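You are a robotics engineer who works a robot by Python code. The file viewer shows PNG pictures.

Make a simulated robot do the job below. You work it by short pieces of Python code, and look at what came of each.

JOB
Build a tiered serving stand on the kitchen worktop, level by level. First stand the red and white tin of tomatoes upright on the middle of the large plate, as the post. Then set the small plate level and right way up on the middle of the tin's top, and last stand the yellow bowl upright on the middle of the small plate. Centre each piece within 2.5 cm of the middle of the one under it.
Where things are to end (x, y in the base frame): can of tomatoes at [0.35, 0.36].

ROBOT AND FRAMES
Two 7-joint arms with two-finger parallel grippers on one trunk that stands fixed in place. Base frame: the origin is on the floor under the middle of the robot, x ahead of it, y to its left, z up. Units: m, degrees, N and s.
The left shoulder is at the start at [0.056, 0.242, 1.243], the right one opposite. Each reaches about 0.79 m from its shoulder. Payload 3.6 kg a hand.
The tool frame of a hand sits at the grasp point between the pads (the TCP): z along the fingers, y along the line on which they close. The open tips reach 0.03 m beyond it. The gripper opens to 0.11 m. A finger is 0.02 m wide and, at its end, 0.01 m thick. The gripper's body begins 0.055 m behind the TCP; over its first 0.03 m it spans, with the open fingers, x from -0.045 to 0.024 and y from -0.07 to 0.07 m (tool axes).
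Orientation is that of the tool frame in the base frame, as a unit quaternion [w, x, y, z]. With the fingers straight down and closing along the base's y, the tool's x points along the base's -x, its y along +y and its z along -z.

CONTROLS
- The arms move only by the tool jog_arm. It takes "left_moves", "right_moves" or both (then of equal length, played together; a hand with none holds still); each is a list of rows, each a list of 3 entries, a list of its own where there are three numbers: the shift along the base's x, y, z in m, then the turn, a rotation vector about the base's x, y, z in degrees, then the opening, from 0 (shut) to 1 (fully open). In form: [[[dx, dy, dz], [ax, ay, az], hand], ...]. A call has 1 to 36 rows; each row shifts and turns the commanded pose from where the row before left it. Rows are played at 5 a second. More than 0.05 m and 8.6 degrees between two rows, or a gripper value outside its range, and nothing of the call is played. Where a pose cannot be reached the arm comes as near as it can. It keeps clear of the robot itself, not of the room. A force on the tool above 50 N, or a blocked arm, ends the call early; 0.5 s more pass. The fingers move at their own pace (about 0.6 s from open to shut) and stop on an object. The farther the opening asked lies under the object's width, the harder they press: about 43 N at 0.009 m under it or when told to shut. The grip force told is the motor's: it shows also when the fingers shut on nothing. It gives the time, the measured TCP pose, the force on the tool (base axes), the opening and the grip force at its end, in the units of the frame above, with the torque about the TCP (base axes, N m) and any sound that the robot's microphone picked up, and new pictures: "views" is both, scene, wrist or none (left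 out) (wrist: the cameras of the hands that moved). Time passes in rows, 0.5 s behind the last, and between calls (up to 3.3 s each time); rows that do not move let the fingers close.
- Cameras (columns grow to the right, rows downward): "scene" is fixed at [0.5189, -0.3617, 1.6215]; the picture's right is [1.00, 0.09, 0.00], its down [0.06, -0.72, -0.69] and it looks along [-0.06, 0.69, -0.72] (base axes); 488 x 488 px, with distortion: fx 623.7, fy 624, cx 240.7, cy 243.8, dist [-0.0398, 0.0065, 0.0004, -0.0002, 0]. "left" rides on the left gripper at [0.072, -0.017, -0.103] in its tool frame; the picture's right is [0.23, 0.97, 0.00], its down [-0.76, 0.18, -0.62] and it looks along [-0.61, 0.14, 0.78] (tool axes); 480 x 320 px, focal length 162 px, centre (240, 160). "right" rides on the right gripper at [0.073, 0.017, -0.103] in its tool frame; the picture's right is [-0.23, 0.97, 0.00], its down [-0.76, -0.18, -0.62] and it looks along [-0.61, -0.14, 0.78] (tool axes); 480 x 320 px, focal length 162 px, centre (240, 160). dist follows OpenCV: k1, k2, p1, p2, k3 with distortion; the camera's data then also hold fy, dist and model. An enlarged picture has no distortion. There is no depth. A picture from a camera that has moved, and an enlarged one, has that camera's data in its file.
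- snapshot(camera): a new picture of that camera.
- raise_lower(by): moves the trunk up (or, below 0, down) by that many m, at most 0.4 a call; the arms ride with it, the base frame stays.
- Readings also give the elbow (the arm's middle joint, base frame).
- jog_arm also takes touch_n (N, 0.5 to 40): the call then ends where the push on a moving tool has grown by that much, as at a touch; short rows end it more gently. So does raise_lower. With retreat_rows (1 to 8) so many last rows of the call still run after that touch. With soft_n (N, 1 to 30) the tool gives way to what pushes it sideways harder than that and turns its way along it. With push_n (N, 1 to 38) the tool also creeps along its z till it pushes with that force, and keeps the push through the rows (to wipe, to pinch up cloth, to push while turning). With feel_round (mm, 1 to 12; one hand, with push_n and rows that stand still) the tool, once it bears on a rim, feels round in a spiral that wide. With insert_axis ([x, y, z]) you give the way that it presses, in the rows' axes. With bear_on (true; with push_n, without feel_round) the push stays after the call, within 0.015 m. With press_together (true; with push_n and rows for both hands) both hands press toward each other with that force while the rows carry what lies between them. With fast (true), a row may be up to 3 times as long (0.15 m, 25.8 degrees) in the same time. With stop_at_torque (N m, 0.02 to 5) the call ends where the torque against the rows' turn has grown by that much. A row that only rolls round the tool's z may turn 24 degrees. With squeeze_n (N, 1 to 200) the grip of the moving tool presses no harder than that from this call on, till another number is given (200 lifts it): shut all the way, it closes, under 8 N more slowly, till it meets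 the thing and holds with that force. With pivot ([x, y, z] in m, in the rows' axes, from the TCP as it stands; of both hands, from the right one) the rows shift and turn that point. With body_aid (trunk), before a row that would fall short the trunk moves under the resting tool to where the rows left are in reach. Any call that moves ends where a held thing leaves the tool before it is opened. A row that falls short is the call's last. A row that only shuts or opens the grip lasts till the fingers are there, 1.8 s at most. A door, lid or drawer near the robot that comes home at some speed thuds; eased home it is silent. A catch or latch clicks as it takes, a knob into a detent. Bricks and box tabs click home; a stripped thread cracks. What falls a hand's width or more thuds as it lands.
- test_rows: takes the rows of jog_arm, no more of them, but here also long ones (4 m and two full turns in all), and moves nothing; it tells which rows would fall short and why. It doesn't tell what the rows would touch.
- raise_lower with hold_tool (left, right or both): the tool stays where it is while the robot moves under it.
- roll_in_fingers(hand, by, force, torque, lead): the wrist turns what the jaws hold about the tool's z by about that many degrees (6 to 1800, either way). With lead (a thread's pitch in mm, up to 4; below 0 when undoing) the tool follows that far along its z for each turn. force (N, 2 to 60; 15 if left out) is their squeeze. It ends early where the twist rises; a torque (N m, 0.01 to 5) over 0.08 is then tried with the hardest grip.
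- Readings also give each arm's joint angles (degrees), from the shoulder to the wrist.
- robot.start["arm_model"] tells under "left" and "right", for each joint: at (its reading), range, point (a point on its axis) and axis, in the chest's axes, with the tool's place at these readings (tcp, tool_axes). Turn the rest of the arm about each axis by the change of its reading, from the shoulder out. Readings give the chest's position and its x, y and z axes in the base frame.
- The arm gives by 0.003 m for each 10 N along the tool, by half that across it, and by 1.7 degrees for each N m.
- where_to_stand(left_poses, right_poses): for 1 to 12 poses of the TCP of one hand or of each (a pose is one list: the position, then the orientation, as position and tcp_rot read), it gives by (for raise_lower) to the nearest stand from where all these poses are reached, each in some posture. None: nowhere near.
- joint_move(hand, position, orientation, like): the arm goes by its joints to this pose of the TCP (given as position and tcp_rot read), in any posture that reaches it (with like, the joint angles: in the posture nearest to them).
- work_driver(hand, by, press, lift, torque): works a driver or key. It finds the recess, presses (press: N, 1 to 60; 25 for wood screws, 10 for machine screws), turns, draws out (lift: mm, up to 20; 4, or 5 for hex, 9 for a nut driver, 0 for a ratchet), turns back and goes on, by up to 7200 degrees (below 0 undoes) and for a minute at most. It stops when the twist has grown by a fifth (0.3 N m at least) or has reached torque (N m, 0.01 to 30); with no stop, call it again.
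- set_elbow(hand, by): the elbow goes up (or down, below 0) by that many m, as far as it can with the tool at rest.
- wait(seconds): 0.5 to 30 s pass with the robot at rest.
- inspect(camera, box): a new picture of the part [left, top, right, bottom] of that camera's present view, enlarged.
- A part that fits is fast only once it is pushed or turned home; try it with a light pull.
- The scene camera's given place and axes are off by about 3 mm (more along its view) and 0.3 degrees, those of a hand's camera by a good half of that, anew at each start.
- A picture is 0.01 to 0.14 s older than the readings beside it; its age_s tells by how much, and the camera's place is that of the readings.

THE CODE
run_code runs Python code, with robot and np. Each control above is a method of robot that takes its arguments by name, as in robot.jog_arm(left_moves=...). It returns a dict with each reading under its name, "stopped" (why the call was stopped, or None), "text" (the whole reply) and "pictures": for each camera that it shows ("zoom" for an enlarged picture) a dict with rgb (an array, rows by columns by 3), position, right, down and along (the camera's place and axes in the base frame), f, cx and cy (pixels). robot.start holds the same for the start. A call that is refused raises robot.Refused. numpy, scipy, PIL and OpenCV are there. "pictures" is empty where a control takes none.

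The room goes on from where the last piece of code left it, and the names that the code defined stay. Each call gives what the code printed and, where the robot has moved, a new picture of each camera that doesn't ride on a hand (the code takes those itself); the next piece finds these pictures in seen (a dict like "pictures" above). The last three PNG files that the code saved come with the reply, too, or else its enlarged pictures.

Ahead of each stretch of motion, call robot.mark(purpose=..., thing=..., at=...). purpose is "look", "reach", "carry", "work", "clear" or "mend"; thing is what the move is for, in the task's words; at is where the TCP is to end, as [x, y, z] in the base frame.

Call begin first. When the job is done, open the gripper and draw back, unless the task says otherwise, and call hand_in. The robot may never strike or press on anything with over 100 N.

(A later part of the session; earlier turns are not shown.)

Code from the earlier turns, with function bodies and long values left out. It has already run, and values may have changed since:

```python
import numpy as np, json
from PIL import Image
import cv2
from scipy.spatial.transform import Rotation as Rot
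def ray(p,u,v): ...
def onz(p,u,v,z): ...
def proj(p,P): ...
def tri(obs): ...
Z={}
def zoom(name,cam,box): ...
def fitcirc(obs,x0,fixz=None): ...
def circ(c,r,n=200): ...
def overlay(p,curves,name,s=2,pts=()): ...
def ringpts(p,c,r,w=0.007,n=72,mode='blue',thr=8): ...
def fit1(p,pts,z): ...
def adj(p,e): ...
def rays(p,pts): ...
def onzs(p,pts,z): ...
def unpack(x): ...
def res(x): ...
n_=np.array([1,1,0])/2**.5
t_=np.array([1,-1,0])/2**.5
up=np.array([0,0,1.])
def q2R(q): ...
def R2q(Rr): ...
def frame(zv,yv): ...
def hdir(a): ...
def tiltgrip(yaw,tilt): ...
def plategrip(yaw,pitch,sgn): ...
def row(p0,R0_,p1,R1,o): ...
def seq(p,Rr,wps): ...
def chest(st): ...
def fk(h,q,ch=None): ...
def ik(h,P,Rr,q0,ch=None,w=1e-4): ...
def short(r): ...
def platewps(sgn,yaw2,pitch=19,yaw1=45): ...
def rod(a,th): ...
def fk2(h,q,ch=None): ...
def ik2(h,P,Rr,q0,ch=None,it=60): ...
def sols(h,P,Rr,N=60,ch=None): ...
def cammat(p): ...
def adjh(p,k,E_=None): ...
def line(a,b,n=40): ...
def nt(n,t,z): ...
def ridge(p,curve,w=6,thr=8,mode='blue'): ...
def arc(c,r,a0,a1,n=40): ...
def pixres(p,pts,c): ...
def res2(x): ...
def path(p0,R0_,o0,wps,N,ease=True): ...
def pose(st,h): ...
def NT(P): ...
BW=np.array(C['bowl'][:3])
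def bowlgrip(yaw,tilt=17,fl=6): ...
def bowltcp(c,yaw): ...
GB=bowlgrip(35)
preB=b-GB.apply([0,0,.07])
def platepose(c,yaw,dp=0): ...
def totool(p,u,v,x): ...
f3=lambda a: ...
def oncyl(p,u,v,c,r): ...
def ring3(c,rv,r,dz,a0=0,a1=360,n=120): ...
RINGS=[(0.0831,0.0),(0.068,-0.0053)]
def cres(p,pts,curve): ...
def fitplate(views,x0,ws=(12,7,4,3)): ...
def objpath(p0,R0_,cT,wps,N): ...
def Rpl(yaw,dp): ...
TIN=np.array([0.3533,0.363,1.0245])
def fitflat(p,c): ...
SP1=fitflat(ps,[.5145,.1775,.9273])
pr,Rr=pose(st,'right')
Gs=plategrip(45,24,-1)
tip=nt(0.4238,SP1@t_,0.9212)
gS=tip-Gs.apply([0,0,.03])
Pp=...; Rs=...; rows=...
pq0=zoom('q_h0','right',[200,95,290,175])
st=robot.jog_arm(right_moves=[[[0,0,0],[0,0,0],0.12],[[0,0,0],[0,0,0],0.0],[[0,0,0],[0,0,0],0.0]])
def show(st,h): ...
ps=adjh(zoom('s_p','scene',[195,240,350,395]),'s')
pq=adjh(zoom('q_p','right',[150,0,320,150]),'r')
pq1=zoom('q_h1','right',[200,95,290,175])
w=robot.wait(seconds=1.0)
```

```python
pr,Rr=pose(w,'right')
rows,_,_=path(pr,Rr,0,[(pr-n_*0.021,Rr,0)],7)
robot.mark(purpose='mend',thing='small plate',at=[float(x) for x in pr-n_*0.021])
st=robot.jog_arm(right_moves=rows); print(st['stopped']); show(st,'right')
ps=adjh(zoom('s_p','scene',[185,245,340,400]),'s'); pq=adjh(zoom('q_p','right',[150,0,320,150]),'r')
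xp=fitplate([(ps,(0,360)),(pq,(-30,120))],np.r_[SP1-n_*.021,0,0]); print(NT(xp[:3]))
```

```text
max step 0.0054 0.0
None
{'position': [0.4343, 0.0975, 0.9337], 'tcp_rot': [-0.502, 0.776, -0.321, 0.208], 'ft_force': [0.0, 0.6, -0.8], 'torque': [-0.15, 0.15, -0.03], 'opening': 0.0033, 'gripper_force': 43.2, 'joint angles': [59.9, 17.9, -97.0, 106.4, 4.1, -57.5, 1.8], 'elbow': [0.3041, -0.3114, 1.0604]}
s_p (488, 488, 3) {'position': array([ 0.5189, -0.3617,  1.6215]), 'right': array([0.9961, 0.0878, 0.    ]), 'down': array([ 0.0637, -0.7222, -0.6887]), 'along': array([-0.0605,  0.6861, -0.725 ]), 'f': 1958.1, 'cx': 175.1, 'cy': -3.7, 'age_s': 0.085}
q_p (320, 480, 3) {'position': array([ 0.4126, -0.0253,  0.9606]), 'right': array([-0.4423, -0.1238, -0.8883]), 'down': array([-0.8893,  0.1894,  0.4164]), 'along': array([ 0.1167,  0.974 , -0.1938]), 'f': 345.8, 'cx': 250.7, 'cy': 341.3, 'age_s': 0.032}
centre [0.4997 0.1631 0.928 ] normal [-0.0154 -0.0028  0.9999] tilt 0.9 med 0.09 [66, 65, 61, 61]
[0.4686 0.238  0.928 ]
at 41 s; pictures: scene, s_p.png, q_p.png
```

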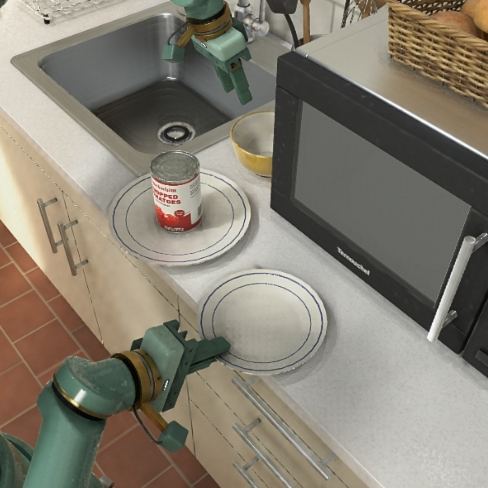

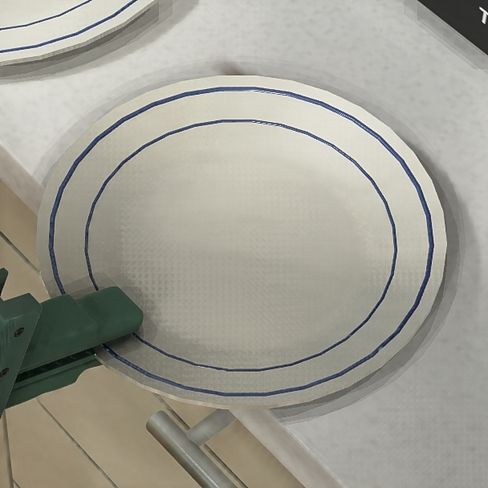

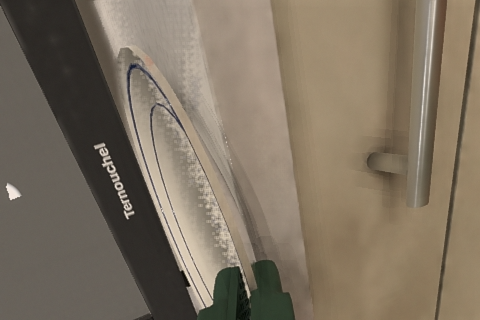

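```python
pr,Rr=pose(st,'right')
Gd=plategrip(45,20,-1); tip=nt(0.4228,0.238,0.9125); gD=tip-Gd.apply([0,0,.03]); print(gD)
rows,_,_=path(pr,Rr,.27,[(gD,Gd,.27)],6)
rows=[[[0,0,0],[0,0,0],0.27]]+rows
robot.mark(purpose='mend',thing='small plate',at=[float(x) for x in gD])
st=robot.jog_arm(right_moves=rows,touch_n=5); print(st['stopped']); show(st,'right')
ps=adjh(zoom('s_p','scene',[185,245,340,400]),'s'); pq=adjh(zoom('q_p','right',[150,0,320,150]),'r')
xp=fitplate([(ps,(0,360)),(pq,(-30,120))],np.r_[xp[:3],0,0]); print(NT(xp[:3]))
pq0=zoom('q_h0','right',[190,85,300,185]); Image.fromarray(cv2.resize(pq0['rgb'],None,fx=2,fy=2,interpolation=cv2.INTER_CUBIC)).save('o1.png')
```

```text
[0.4473 0.1107 0.9228]
max step 0.0057 1.11
None
{'position': [0.4478, 0.1101, 0.9242], 'tcp_rot': [-0.532, 0.754, -0.315, 0.222], 'ft_force': [-0.1, -0.6, -0.3], 'torque': [-0.02, 0.01, 0.04], 'opening': 0.0293, 'gripper_force': 0.0, 'joint angles': [56.6, 15.8, -95.6, 100.0, -6.7, -51.7, 4.8], 'elbow': [0.2938, -0.2975, 1.0448]}
s_p (488, 488, 3) {'position': array([ 0.5189, -0.3617,  1.6215]), 'right': array([0.9961, 0.0878, 0.    ]), 'down': array([ 0.0637, -0.7222, -0.6887]), 'along': array([-0.0605,  0.6861, -0.725 ]), 'f': 1958.1, 'cx': 175.1, 'cy': -3.7, 'age_s': 0.078}
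q_p (320, 480, 3) {'position': array([ 0.4246, -0.0146,  0.9422]), 'right': array([-0.3907, -0.0687, -0.9179]), 'down': array([-0.9115,  0.1687,  0.3753]), 'along': array([ 0.1291,  0.9833, -0.1285]), 'f': 345.8, 'cx': 250.7, 'cy': 341.3, 'age_s': 0.025}
centre [0.4994 0.163  0.9269] normal [-0.0023 -0.0011  1.    ] tilt 0.15 med 0.09 [66, 65, 48, 48]
[0.4683 0.2378 0.9269]
q_h0 (320, 480, 3) {'position': array([ 0.4246, -0.0146,  0.9422]), 'right': array([-0.3907, -0.0687, -0.9179]), 'down': array([-0.9115,  0.1687,  0.3753]), 'along': array([ 0.1291,  0.9833, -0.1285]), 'f': 518.7, 'cx': 224.0, 'cy': 240.0, 'age_s': 0.025}
at 43 s; pictures: scene, q_p.png, q_h0.png, o1.png
```

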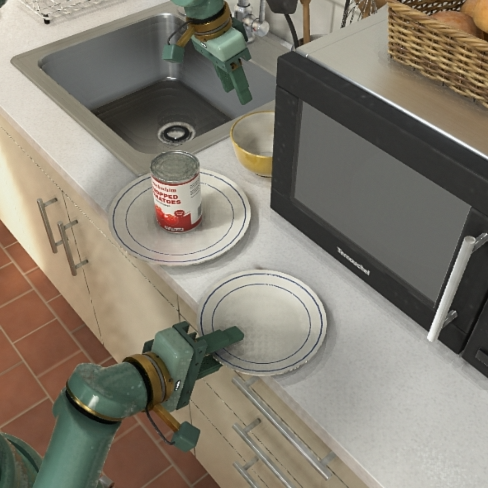

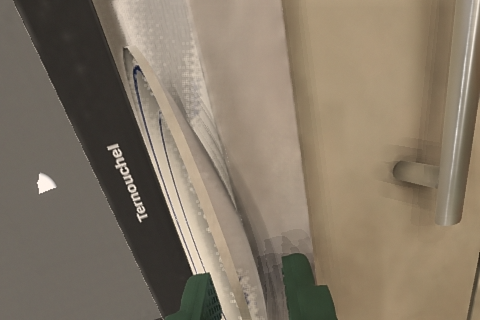

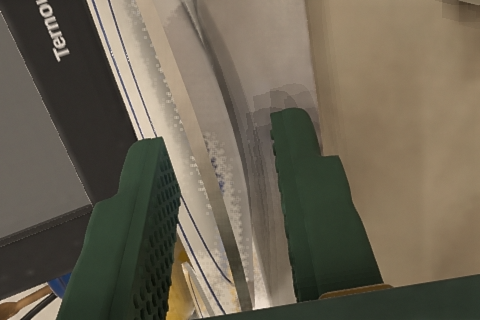

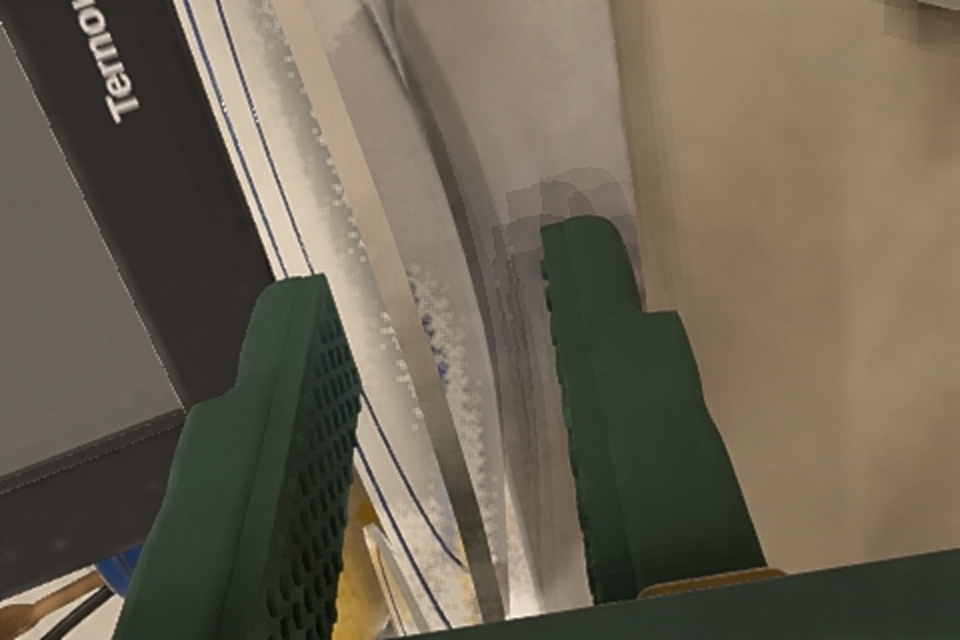

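```python
st=robot.jog_arm(right_moves=[[[0,0,0],[0,0,0],0.15],[[0,0,0],[0,0,0],0.0],[[0,0,0],[0,0,0],0.0]]); print(st['stopped']); show(st,'right')
ps=adjh(zoom('s_p','scene',[185,245,340,400]),'s'); pq=adjh(zoom('q_p','right',[150,0,320,150]),'r')
xp=fitplate([(ps,(0,360)),(pq,(-30,120))],np.r_[xp[:3],0,0]); print(NT(xp[:3]))
pq0=zoom('q_h0','right',[190,85,300,185]); Image.fromarray(cv2.resize(pq0['rgb'],None,fx=2,fy=2,interpolation=cv2.INTER_CUBIC)).save('o1.png')
```

```text
None
{'position': [0.4469, 0.1102, 0.922], 'tcp_rot': [-0.53, 0.756, -0.315, 0.221], 'ft_force': [-0.6, -0.1, 0.1], 'mean force': [-0.23, -0.01, 0.15], 'torque': [-0.1, 0.15, 0.0], 'opening': 0.007, 'gripper_force': 43.6, 'joint angles': [56.7, 15.7, -95.7, 99.8, -6.4, -51.8, 4.7], 'elbow': [0.2932, -0.2978, 1.048]}
s_p (488, 488, 3) {'position': array([ 0.5189, -0.3617,  1.6215]), 'right': array([0.9961, 0.0878, 0.    ]), 'down': array([ 0.0637, -0.7222, -0.6887]), 'along': array([-0.0605,  0.6861, -0.725 ]), 'f': 1958.1, 'cx': 175.1, 'cy': -3.7, 'age_s': 0.094}
q_p (320, 480, 3) {'position': array([ 0.4246, -0.0148,  0.9413]), 'right': array([-0.3953, -0.0728, -0.9157]), 'down': array([-0.9096,  0.1698,  0.3792]), 'along': array([ 0.1279,  0.9828, -0.1333]), 'f': 345.8, 'cx': 250.7, 'cy': 341.3, 'age_s': 0.041}
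centre [0.4996 0.1633 0.9286] normal [-0.0344 -0.0322  0.9989] tilt 2.7 med 0.08 [66, 65, 57, 55]
[0.4687 0.2378 0.9286]
q_h0 (320, 480, 3) {'position': array([ 0.4246, -0.0148,  0.9413]), 'right': array([-0.3953, -0.0728, -0.9157]), 'down': array([-0.9096,  0.1698,  0.3792]), 'along': array([ 0.1279,  0.9828, -0.1333]), 'f': 518.7, 'cx': 224.0, 'cy': 240.0, 'age_s': 0.041}
at 44 s; pictures: scene, q_p.png, q_h0.png, o1.png
```

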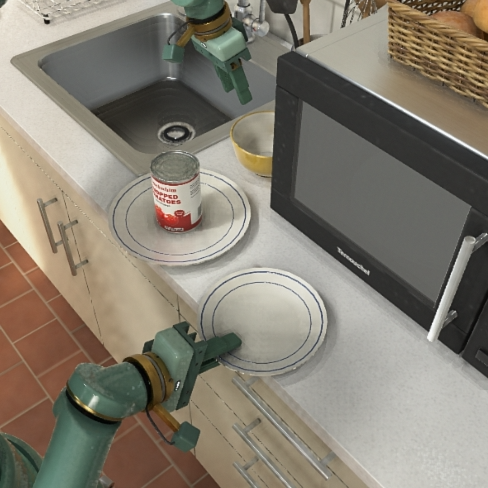

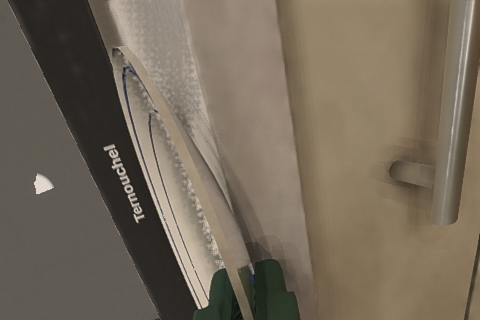

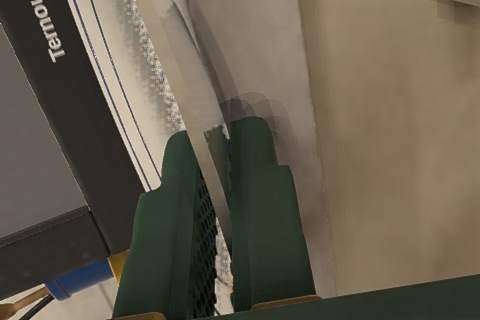

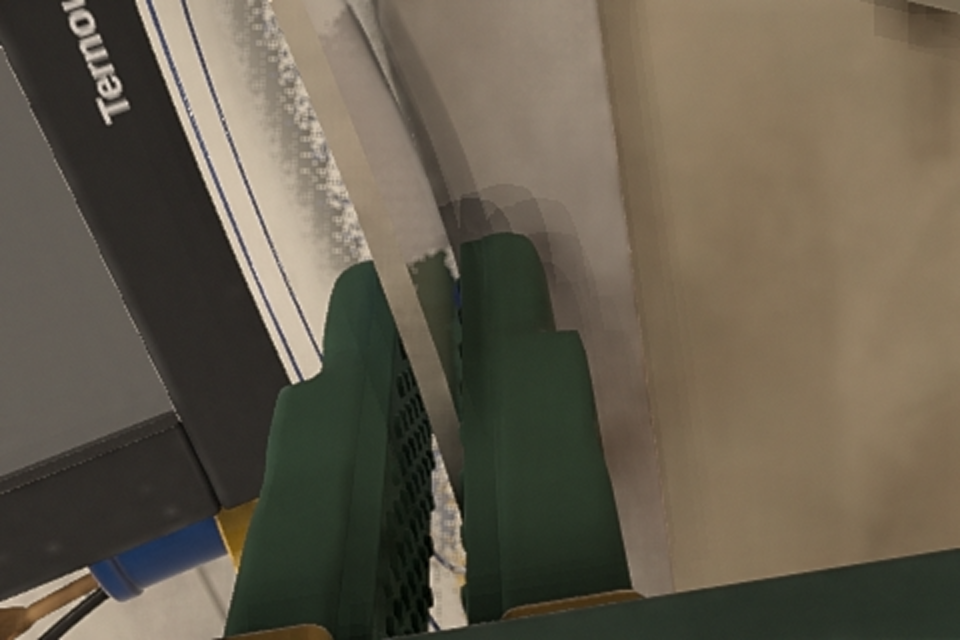

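```python
pr,Rr=pose(st,'right'); print('before',Rr.inv().apply(xp[:3]-pr))
robot.mark(purpose='carry',thing='small plate',at=[0.338,0.29,1.035])
rows,_,_=path(pr,Rr,0,[(pr+[0,0,.015],Rr,0)],5)
st=robot.jog_arm(right_moves=rows+[[[0,0,0],[0,0,0],0.0]]*2); print(st['stopped']); show(st,'right')
ps=adjh(zoom('s_p','scene',[185,235,340,390]),'s'); pq=adjh(zoom('q_p','right',[150,0,320,150]),'r')
xp=fitplate([(ps,(0,360)),(pq,(-30,120))],np.r_[xp[:3]+[0,0,.013],xp[3:]*.5]); print(NT(xp[:3]))
pr,Rr=pose(st,'right'); print('after',Rr.inv().apply(xp[:3]-pr))
rc=[ring3(xp[:3],xp[3:],r,dz) for r,dz in RINGS]
overlay(pq,rc,'o2.png')
```

```text
before [-0.0006 -0.0317  0.0681]
max step 0.0051 0.0
None
{'position': [0.4459, 0.1101, 0.9379], 'tcp_rot': [-0.529, 0.756, -0.315, 0.221], 'ft_force': [0.1, 0.1, -2.9], 'mean force': [-0.37, 0.16, -2.31], 'torque': [-0.14, 0.12, -0.01], 'opening': 0.0069, 'gripper_force': 43.5, 'joint angles': [58.1, 16.1, -95.1, 102.5, -2.9, -53.9, 3.3], 'elbow': [0.2985, -0.2998, 1.0492]}
s_p (488, 488, 3) {'position': array([ 0.5189, -0.3617,  1.6215]), 'right': array([0.9961, 0.0878, 0.    ]), 'down': array([ 0.0637, -0.7222, -0.6887]), 'along': array([-0.0605,  0.6861, -0.725 ]), 'f': 1958.1, 'cx': 175.1, 'cy': 27.6, 'age_s': 0.051}
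q_p (320, 480, 3) {'position': array([ 0.4248, -0.0152,  0.9569]), 'right': array([-0.3956, -0.0724, -0.9156]), 'down': array([-0.9093,  0.1706,  0.3794]), 'along': array([ 0.1286,  0.9827, -0.1334]), 'f': 345.8, 'cx': 250.7, 'cy': 341.3, 'age_s': 0.031}
centre [0.4991 0.1627 0.9444] normal [-0.0327 -0.0298  0.999 ] tilt 2.53 med 0.09 [65, 65, 56, 56]
[0.4679 0.2379 0.9444]
after [ 0.0001 -0.0317  0.068 ]
at 45 s; pictures: scene, s_p.png, q_p.png, o2.png
```

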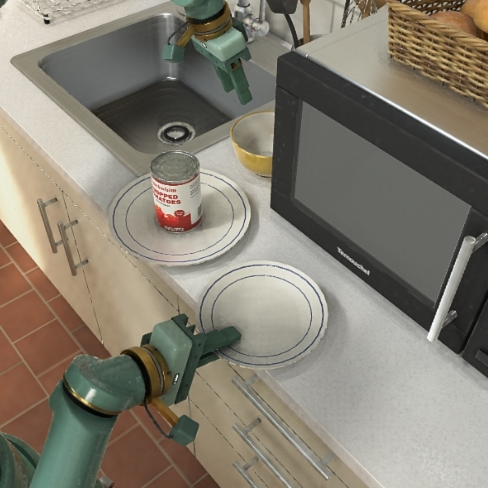

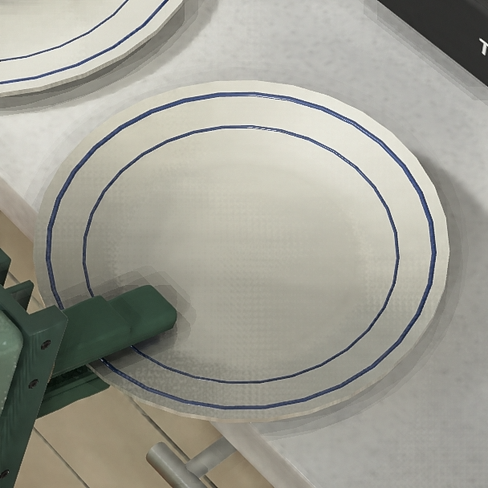

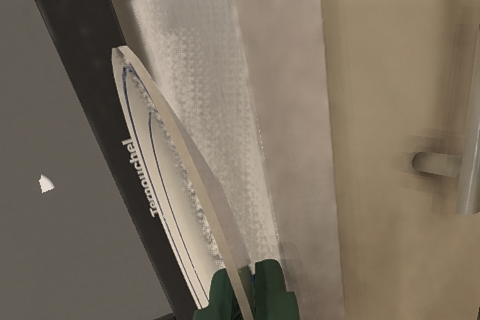

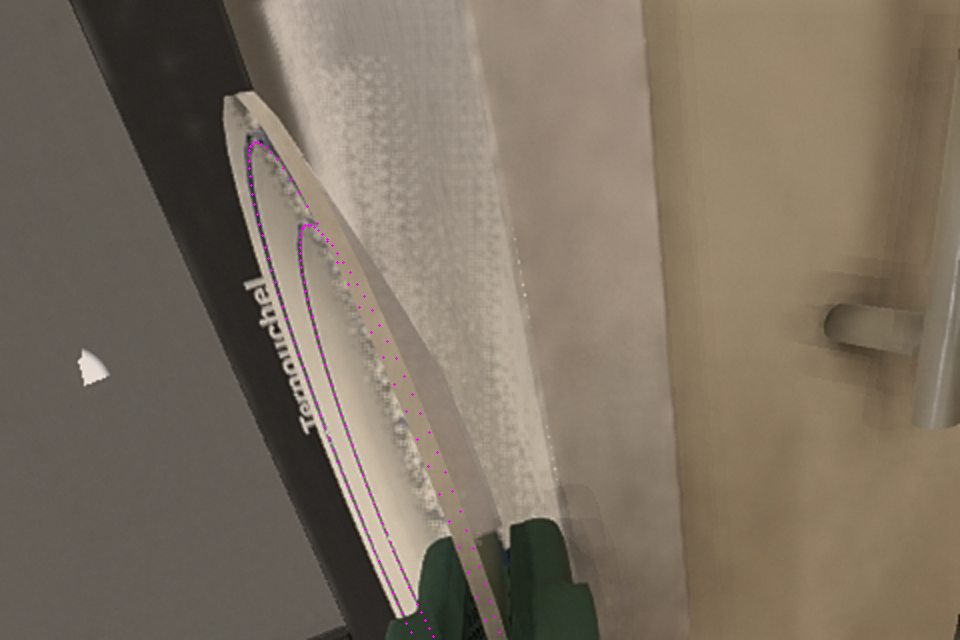

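```python
cT=Rr.inv().apply(xp[:3]-pr); nn=Rot.from_rotvec([xp[3],xp[4],0]).apply(up); nT=Rr.inv().apply(nn)
lev=-np.array([xp[3],xp[4],0])
def Rpl(yaw,k): return Rot.from_euler('z',yaw-45,degrees=True)*Rot.from_rotvec(lev*k)*Rr
rows,Pc,Pt,Rs=objpath(pr,Rr,cT,[([.501,.174,1.0],Rpl(47,.3)),([.478,.214,1.06],Rpl(55,.7)),([.40,.31,1.075],Rpl(71,1)),(TIN+[0,0,.035],Rpl(80,1))],30)
for c in Pc[::3]: print(c,round(np.linalg.norm((c-TIN)[:2]),3))
tr=robot.test_rows(right_moves=rows)['text'];print(tr)
if tr.startswith('every'):
    robot.mark(purpose='carry',thing='small plate',at=[float(x) for x in Pt[-1]-[0,0,.018]])
    st=robot.jog_arm(right_moves=rows+[[[0,0,0],[0,0,0],0.0]]*2); print(st['stopped']);show(st,'right')
    pr,Rr=pose(st,'right')
    ps=adjh(zoom('s_p','scene',[90,70,265,245]),'s'); pq=adjh(zoom('q_p','right',[150,0,320,150]),'r')
    if st['stopped'] is None:
        nn=Rr.apply(nT); xp=fitplate([(ps,(0,360)),(pq,(5,155))],np.r_[pr+Rr.apply(cT),-nn[1],nn[0]])
        print('in tool',Rr.inv().apply(xp[:3]-pr),cT)
        rc=[ring3(xp[:3],xp[3:],r,dz) for r,dz in RINGS]+[circ(TIN,.0378,60)]
        overlay(ps,rc,'o1.png');overlay(pq,rc,'o2.png')
```

```text
max step 0.0142 1.66
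tcp max step 0.013648461291627256
[0.4991 0.1627 0.9444] 0.248
[0.5003 0.1644 0.961 ] 0.247
[0.501  0.1728 0.9961] 0.241
[0.4949 0.1882 1.0318] 0.225
[0.4801 0.2108 1.0585] 0.198
[0.4619 0.2363 1.0664] 0.167
[0.4377 0.266  1.0718] 0.129
[0.4116 0.2965 1.0747] 0.088
[0.3873 0.3248 1.0735] 0.051
[0.3637 0.3515 1.0647] 0.015
[0.3533 0.363  1.0595] 0.0
every row is in reach
None
{'position': [0.3395, 0.289, 1.056], 'tcp_rot': [-0.556, 0.826, -0.076, 0.047], 'ft_force': [-0.2, 0.1, -2.7], 'mean force': [-0.1, 0.05, -2.67], 'torque': [-0.17, 0.01, 0.0], 'opening': 0.0069, 'gripper_force': 43.5, 'joint angles': [83.1, -8.5, -100.2, 93.9, 30.1, -32.4, -20.0], 'elbow': [0.3518, -0.1685, 1.1667]}
s_p (488, 488, 3) {'position': array([ 0.5189, -0.3617,  1.6215]), 'right': array([0.9961, 0.0878, 0.    ]), 'down': array([ 0.0637, -0.7222, -0.6887]), 'along': array([-0.0605,  0.6861, -0.725 ]), 'f': 1730.4, 'cx': 420.2, 'cy': 484.7, 'age_s': 0.082}
q_p (320, 480, 3) {'position': array([0.3923, 0.1749, 1.0775]), 'right': array([-0.2963, -0.3202, -0.8999]), 'down': array([-0.8379, -0.365 ,  0.4057]), 'along': array([-0.4584,  0.8742, -0.1601]), 'f': 345.8, 'cx': 250.7, 'cy': 341.3, 'age_s': 0.029}
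centre [0.3526 0.3631 1.0583] normal [ 0.0061 -0.0067  1.    ] tilt 0.52 med 0.07 [58, 55, 57, 56]
in tool [-0.0003 -0.0304  0.0688] [ 0.0001 -0.0317  0.068 ]
at 52 s; pictures: scene, q_p.png, o1.png, o2.png
```

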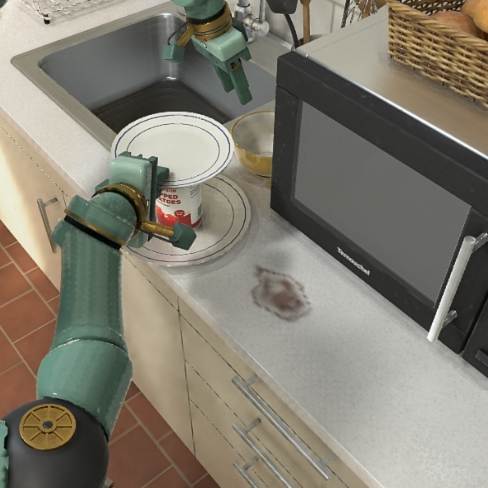

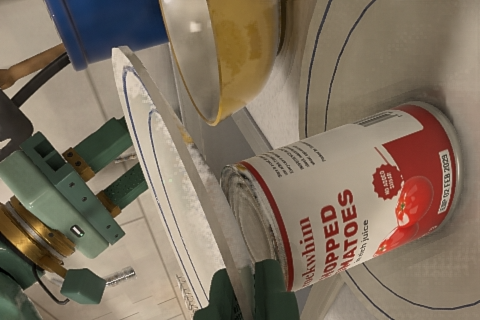

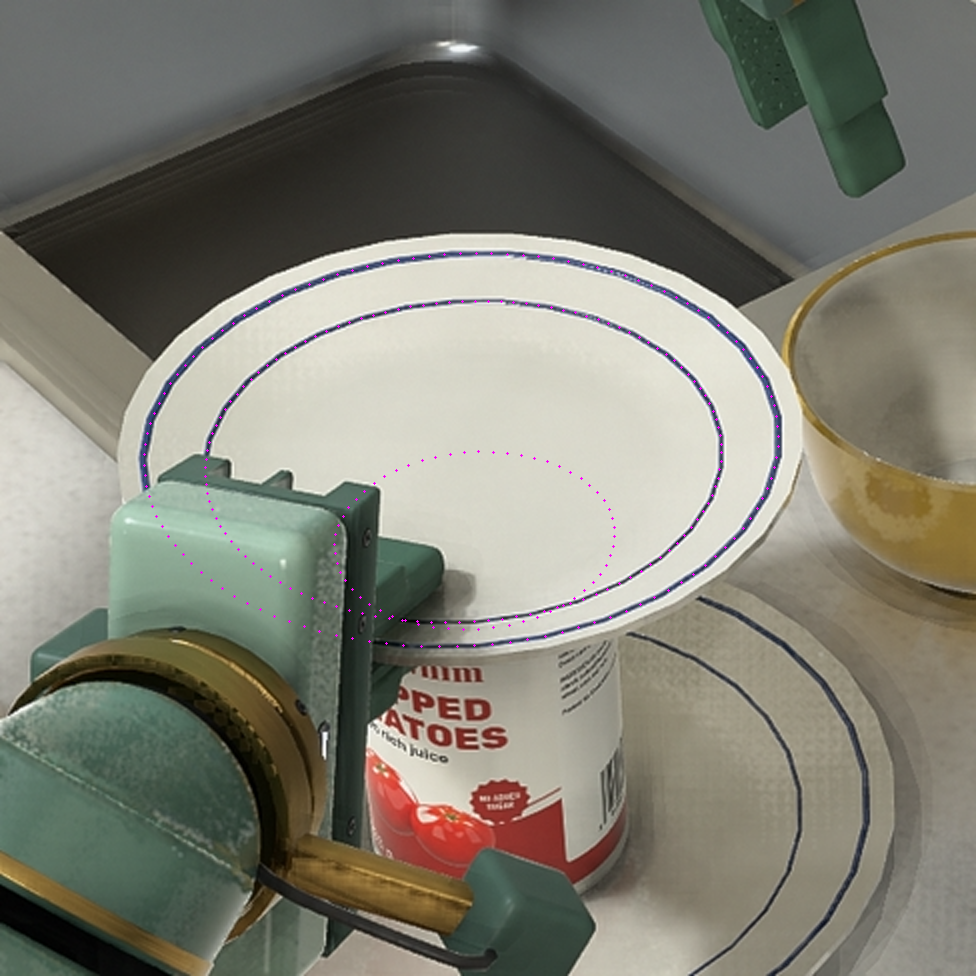

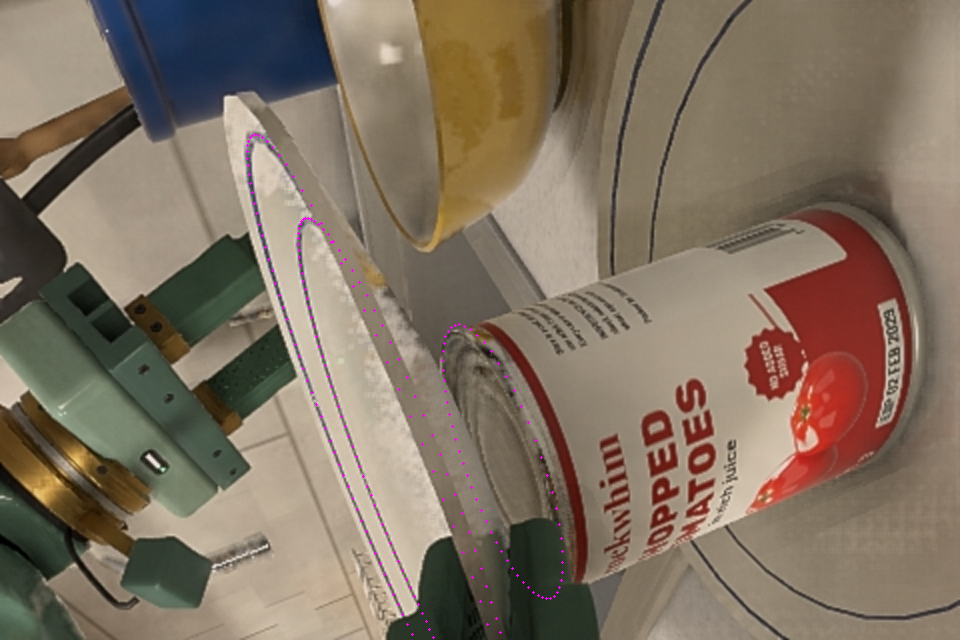

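```python
rows=[[[0.0002,0.0001,-0.004],[0,0,0],0.0]]*3+[[[0,0,-0.0013],[0,0,0],0.0]]*9
st=robot.jog_arm(right_moves=rows,touch_n=3); print(st['stopped']); show(st,'right')
pr,Rr=pose(st,'right')
ps=adjh(zoom('s_p','scene',[90,70,265,245]),'s'); pq=adjh(zoom('q_p','right',[150,0,320,150]),'r')
nn=Rr.apply(nT); xp=fitplate([(ps,(0,360)),(pq,(5,155))],np.r_[pr+Rr.apply(cT),-nn[1],nn[0]])
rc=[ring3(xp[:3],xp[3:],r,dz) for r,dz in RINGS]+[circ(TIN,.0378,60)]
overlay(pq,rc,'o2.png')
```

```text
stopped in row 9 (right hand): the force on the tool changed by as much as was asked; the commanded pose now lies on the row's line, as far along as the tool got
{'position': [0.3407, 0.2905, 1.038], 'tcp_rot': [-0.556, 0.826, -0.075, 0.048], 'ft_force': [0.0, 0.8, -1.5], 'torque': [-0.12, -0.03, -0.01], 'opening': 0.0069, 'gripper_force': 43.3, 'joint angles': [80.4, -8.6, -100.8, 92.5, 27.4, -31.4, -20.6], 'elbow': [0.3493, -0.1669, 1.1559]}
s_p (488, 488, 3) {'position': array([ 0.5189, -0.3617,  1.6215]), 'right': array([0.9961, 0.0878, 0.    ]), 'down': array([ 0.0637, -0.7222, -0.6887]), 'along': array([-0.0605,  0.6861, -0.725 ]), 'f': 1730.4, 'cx': 420.2, 'cy': 484.7, 'age_s': 0.098}
q_p (320, 480, 3) {'position': array([0.3923, 0.1763, 1.0609]), 'right': array([-0.2928, -0.3189, -0.9014]), 'down': array([-0.8391, -0.3662,  0.4022]), 'along': array([-0.4584,  0.8742, -0.1603]), 'f': 345.8, 'cx': 250.7, 'cy': 341.3, 'age_s': 0.044}
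centre [0.3526 0.364  1.0419] normal [ 0.0032 -0.0093  1.    ] tilt 0.56 med 0.09 [58, 56, 57, 55]
at 54 s; pictures: scene, s_p.png, q_p.png, o2.png
```

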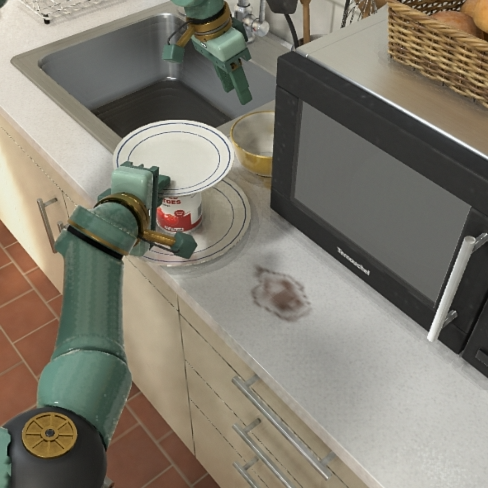

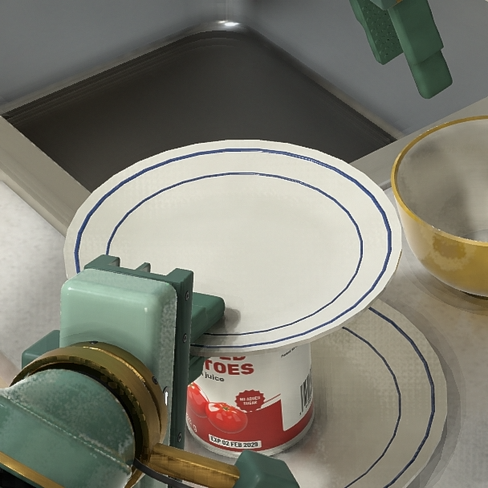

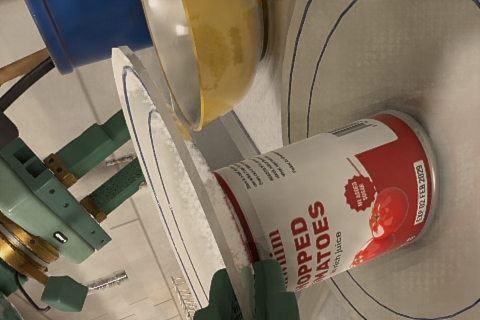

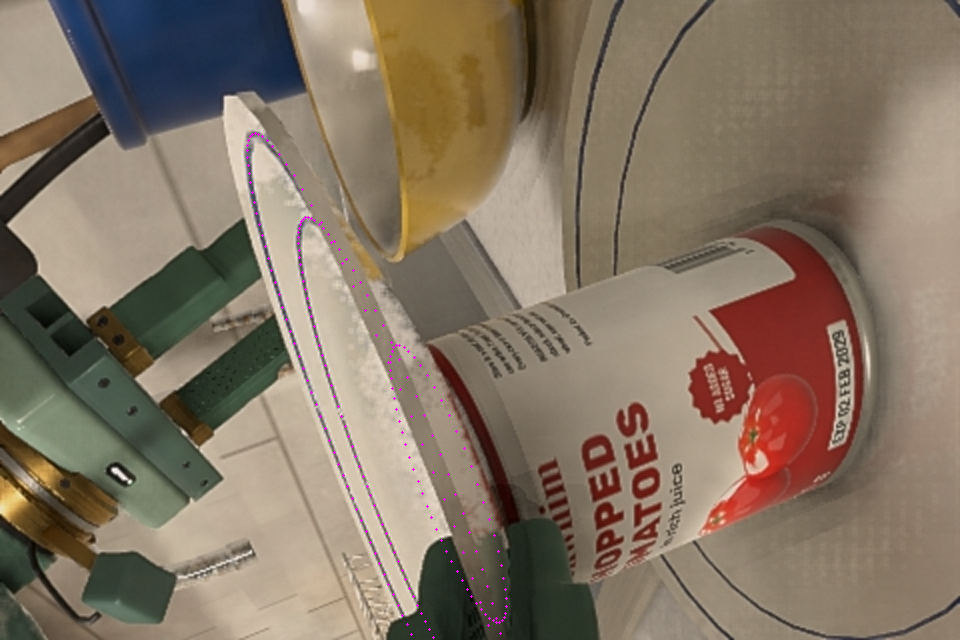

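```python
end=pr-Rr.apply([0,0,.115])+[0.015,0,-0.012]
rows,Pp,Rs=path(pr,Rr,.3,[(pr-Rr.apply([0,0,.06]),Rr,.3),(end,Rr,.45)],11)
rows=[[[0,0,-0.0003],[0,0,0],0.12],[[0,0,0],[0,0,0],0.3]]+rows
tr=robot.test_rows(right_moves=rows)['text'];print(tr,end)
if tr.startswith('every'):
    robot.mark(purpose='clear',thing='small plate',at=[float(x) for x in end])
    st=robot.jog_arm(right_moves=rows); print(st['stopped']);show(st,'right');show(st,'left')
    ps=adjh(zoom('s_p','scene',[90,90,265,265]),'s'); pq=adjh(zoom('q_p','right',[170,20,330,150]),'r')
    xp=fitplate([(ps,(0,360)),(pq,(0,360))],np.r_[xp[:3],0,0])
    rc=[ring3(xp[:3],xp[3:],r,dz) for r,dz in RINGS]+[circ(TIN,.0378,60),circ([TIN[0],TIN[1],.916],.0375,60),circ(BW,.066,60)]
    overlay(pq,rc,'o2.png')
```

```text
max step 0.0149 0.0
every row is in reach [0.337  0.1856 1.0693]
None
{'position': [0.3393, 0.1839, 1.0711], 'tcp_rot': [-0.555, 0.827, -0.074, 0.048], 'ft_force': [-0.1, 0.7, 0.3], 'torque': [-0.01, 0.01, -0.01], 'opening': 0.0497, 'gripper_force': 0.0, 'joint angles': [85.1, 10.6, -99.7, 115.6, 29.6, -35.3, -19.3], 'elbow': [0.3603, -0.2712, 1.1772]}
{'position': [0.424, 0.5624, 1.0513], 'tcp_rot': [0.156, -0.306, 0.939, -0.005], 'ft_force': [-0.1, -0.8, -0.2], 'torque': [0.01, -0.03, 0.04], 'opening': 0.0445, 'gripper_force': 0.1, 'joint angles': [119.0, 91.5, -114.2, 98.9, 107.0, -86.4, 70.0], 'elbow': [0.0793, 0.5556, 1.2375]}
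s_p (488, 488, 3) {'position': array([ 0.5189, -0.3617,  1.6215]), 'right': array([0.9961, 0.0878, 0.    ]), 'down': array([ 0.0637, -0.7222, -0.6887]), 'along': array([-0.0605,  0.6861, -0.725 ]), 'f': 1732.0, 'cx': 420.3, 'cy': 429.1, 'age_s': 0.097}
q_p (320, 480, 3) {'position': array([0.3906, 0.0711, 1.093 ]), 'right': array([-0.2945, -0.3213, -0.9   ]), 'down': array([-0.837 , -0.3678,  0.4052]), 'along': array([-0.4612,  0.8726, -0.1606]), 'f': 399.0, 'cx': 215.4, 'cy': 344.6, 'age_s': 0.043}
centre [0.3523 0.3631 1.0421] normal [ 0.0003 -0.0005  1.    ] tilt 0.03 med 0.08 [70, 70, 55, 49]
at 58 s; pictures: scene, s_p.png, q_p.png, o2.png
```

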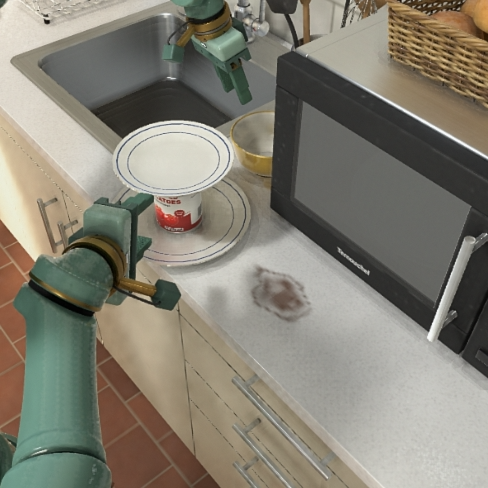

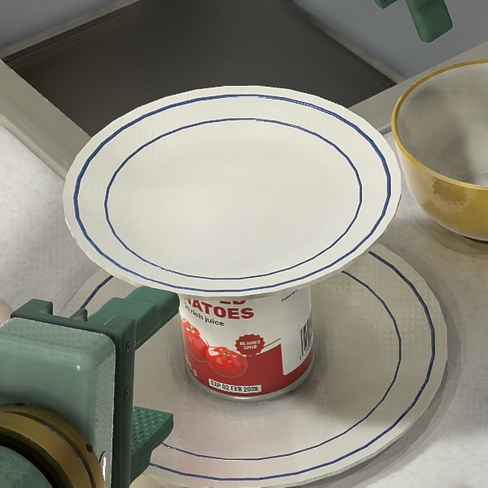

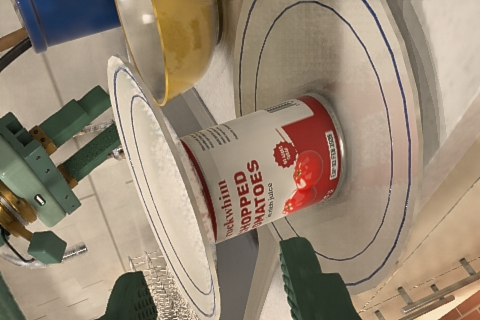

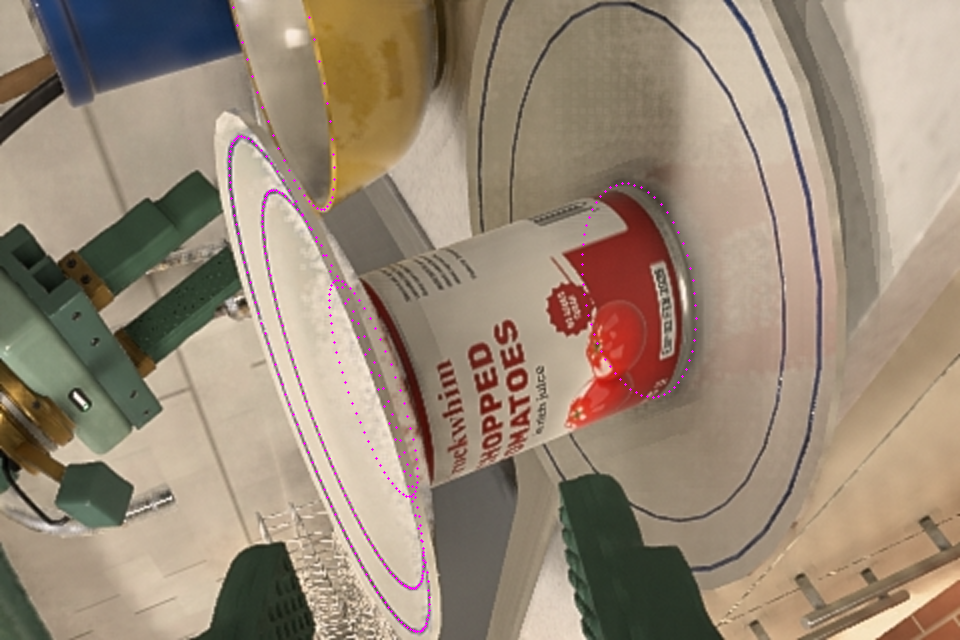

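```python
SPT=xp[:3].copy()
pb=adjh(zoom('q_b','right',[195,0,280,75]),'r')
im=pb['rgb'].astype(int)
pl=adjh(zoom('l_bowl','left',[100,10,270,160]),'l')
pts=ridge(pl,circ(BW,.066,80),w=8,mode='yellow',thr=15); print(len(pts),fit1(pl,pts,BW[2]))
pq_=adjh(Z['q_bowl'],'r')
for u,v in [(207,216),(218,211),(230,204),(245,193),(252,184),(256,176)]:
    o,d=ray(pq_,u,v); s=(BW[:2]-o[:2])@d[:2]/(d[:2]@d[:2]); P=o+s*d; print(round(np.linalg.norm(P[:2]-BW[:2]),4),round(P[2],4))
prof=[(0.0675,0.9815),(0.0663,0.9665),(0.0635,0.952),(0.058,0.938),(0.048,0.925),(0.034,0.916),(0.032,0.910)]
overlay(pb,[circ([BW[0],BW[1],z],r,70) for r,z in prof],'o1.png',s=3)
```

```text
q_b (320, 480, 3) {'position': array([0.3906, 0.0711, 1.093 ]), 'right': array([-0.2945, -0.3213, -0.9   ]), 'down': array([-0.837 , -0.3678,  0.4052]), 'along': array([-0.4612,  0.8726, -0.1606]), 'f': 691.7, 'cx': 250.7, 'cy': 682.7, 'age_s': 0.043}
l_bowl (320, 480, 3) {'position': array([0.3482, 0.4976, 1.1306]), 'right': array([-0.7317,  0.6601, -0.1698]), 'down': array([0.2942, 0.5307, 0.7949]), 'along': array([ 0.6148,  0.5317, -0.5825]), 'f': 345.8, 'cx': 357.3, 'cy': 320.0, 'age_s': 0.04}
69 (array([0.4883, 0.5157, 0.0655]), np.float64(0.18), 69)
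0.0646 0.9819
0.0641 0.9709
0.0624 0.9584
0.0582 0.9418
0.053 0.9327
0.0475 0.9264
at 58 s; pictures: q_b.png, l_bowl.png, o1.png
```

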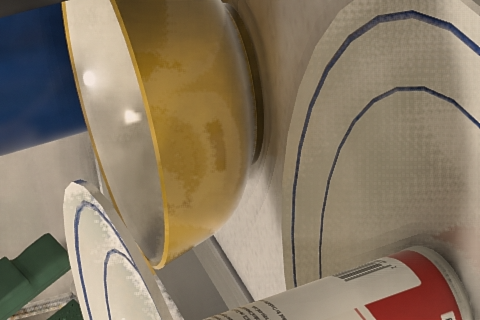

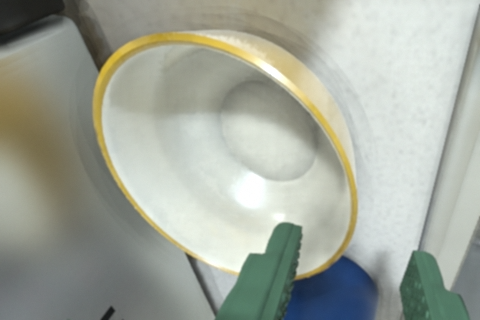

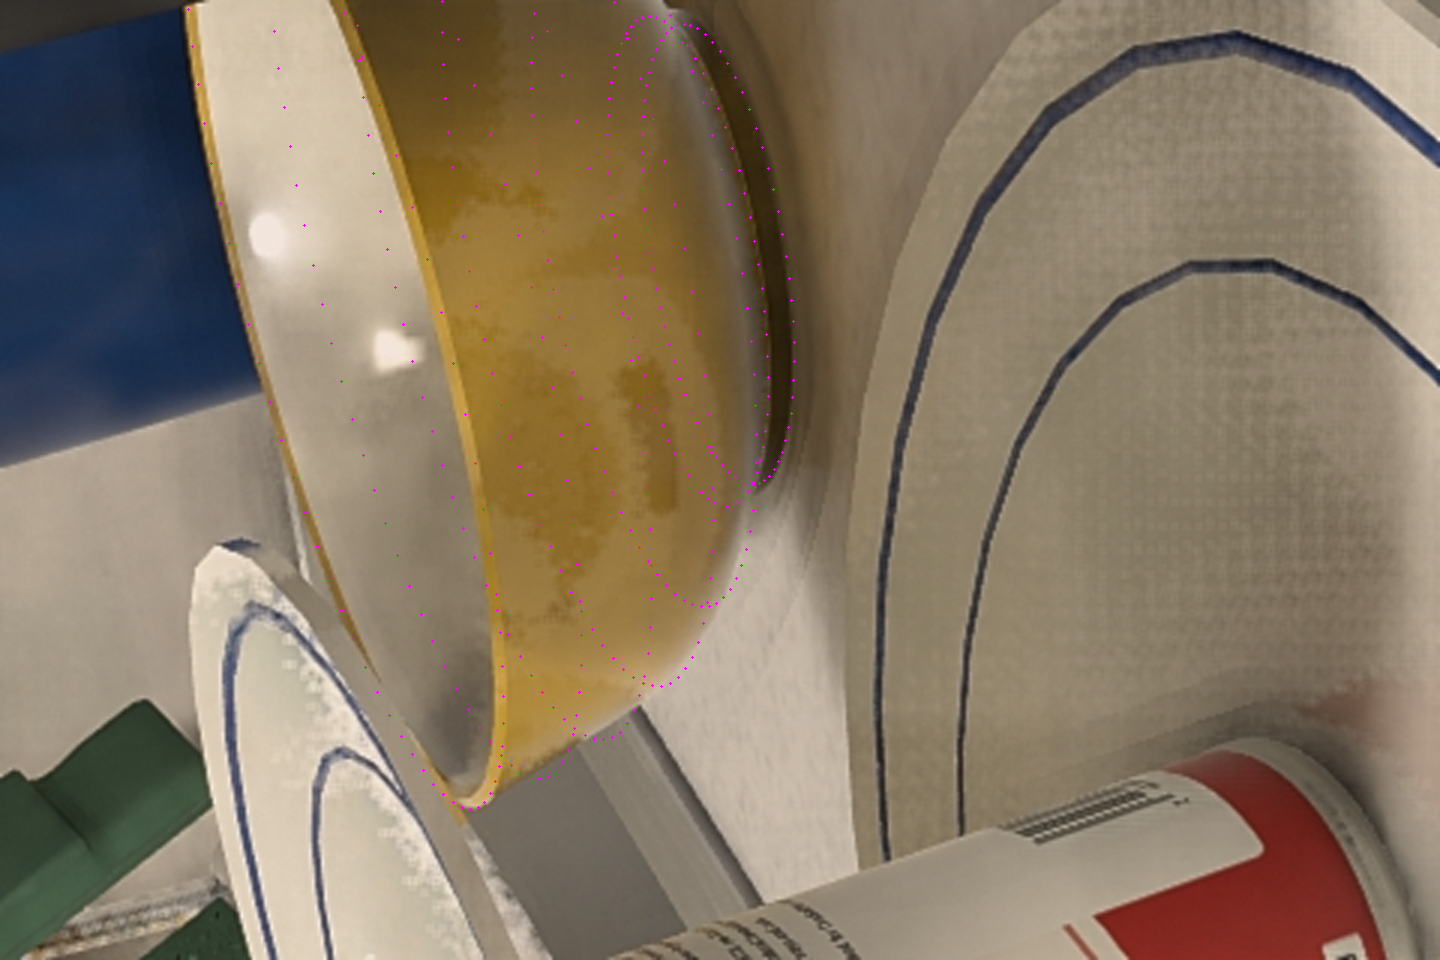

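```python
BW=np.array([0.4886,0.5161,0.9815])
GB2=bowlgrip(35,17,12)
mid=BW+hdir(125)*0.0619-up*0.0185; b=mid-GB2.apply([0,0,0.010]); 
cam=b+GB2.apply([.08,-.017,-.11]); print('tcp',b,NT(b),'tip',b+GB2.apply([0,0,.03]),'cam',cam,'dist to stand',np.linalg.norm((cam-SPT)[:2]),'wrist',NT(b+GB2.apply([0,0,-.19])))
pl_,Rl=pose(st,'left')
rows,Pp,Rs=path(preB,GB,.4,[(b-GB2.apply([0,0,.04]),GB2,.36),(b,GB2,.3)],9)
for p_,R_ in zip(Pp,Rs): 
    tp=p_+R_.apply([0,0,.03]); print(round(np.linalg.norm((tp-BW)[:2]),4),round(tp[2],4))
tr=robot.test_rows(left_moves=rows)['text'];print(tr)
if tr.startswith('every'):
    robot.mark(purpose='reach',thing='yellow bowl',at=[float(x) for x in b])
    st=robot.jog_arm(left_moves=rows); print(st['stopped']);show(st,'left')
    if st['stopped'] is None and np.linalg.norm(st['left_ft_force'])<3:
        st=robot.jog_arm(left_moves=[[[0,0,0],[0,0,0],0.15],[[0,0,0],[0,0,0],0.0],[[0,0,0],[0,0,0],0.0]],squeeze_n=200); print(st['stopped']);show(st,'left')
    pl=adjh(zoom('l_bowl','left',[60,20,300,220]),'l'); pb=adjh(zoom('q_b','right',[180,0,290,90]),'r'); ps=adjh(zoom('s_b','scene',[180,70,300,190]),'s')
    for p,nm in ((pl,'o1'),(pb,'o2'),(ps,'o3')): overlay(p,[circ(BW,.0657,70),circ([BW[0],BW[1],.91],.033,40)],nm+'.png')
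```

```text
tcp [0.4496 0.5668 0.9724] [ 0.7186 -0.0829  0.9724] tip [0.4602 0.5669 0.9443] cam [0.3603 0.5047 1.0559] dist to stand 0.14184398195955486 wrist [ 0.6705 -0.1297  1.1501]
max step 0.0154 1.91
0.0726 1.0237
0.0723 1.0211
0.0715 1.0147
0.07 1.0046
0.0677 0.9909
0.0651 0.9761
0.0623 0.9626
0.0601 0.9529
0.0588 0.9468
0.0582 0.9443
every row is in reach
None
{'position': [0.4476, 0.5681, 0.9716], 'tcp_rot': [0.171, -0.313, 0.933, -0.054], 'ft_force': [-0.1, 0.3, -0.8], 'torque': [-0.03, 0.0, 0.01], 'opening': 0.0328, 'gripper_force': 0.0, 'joint angles': [108.5, 86.1, -120.5, 89.6, 105.4, -60.4, 57.3], 'elbow': [0.1018, 0.5505, 1.2388]}
None
{'position': [0.4476, 0.5663, 0.9726], 'tcp_rot': [0.171, -0.314, 0.932, -0.058], 'ft_force': [0.8, -0.2, 3.6], 'mean force': [0.35, 0.17, 1.17], 'torque': [-0.22, -0.03, 0.04], 'opening': 0.0063, 'gripper_force': 42.3, 'joint angles': [108.6, 86.2, -120.3, 89.5, 106.0, -60.5, 57.0], 'elbow': [0.1039, 0.5504, 1.2364]}
l_bowl (320, 480, 3) {'position': array([0.3656, 0.5084, 1.0527]), 'right': array([-0.7209,  0.6378, -0.2712]), 'down': array([0.2467, 0.6018, 0.7595]), 'along': array([ 0.6476,  0.4807, -0.5912]), 'f': 259.4, 'cx': 336.0, 'cy': 224.0, 'age_s': 0.023}
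q_b (320, 480, 3) {'position': array([0.3905, 0.0712, 1.093 ]), 'right': array([-0.294 , -0.3213, -0.9001]), 'down': array([-0.837 , -0.368 ,  0.4048]), 'along': array([-0.4613,  0.8726, -0.1607]), 'f': 576.4, 'cx': 257.8, 'cy': 568.9, 'age_s': 0.025}
s_b (488, 488, 3) {'position': array([ 0.5189, -0.3617,  1.6215]), 'right': array([0.9961, 0.0878, 0.    ]), 'down': array([ 0.0637, -0.7222, -0.6887]), 'along': array([-0.0605,  0.6861, -0.725 ]), 'f': 2524.3, 'cx': 246.6, 'cy': 705.7, 'age_s': 0.079}
at 62 s; pictures: scene, o1.png, o2.png, o3.png
```

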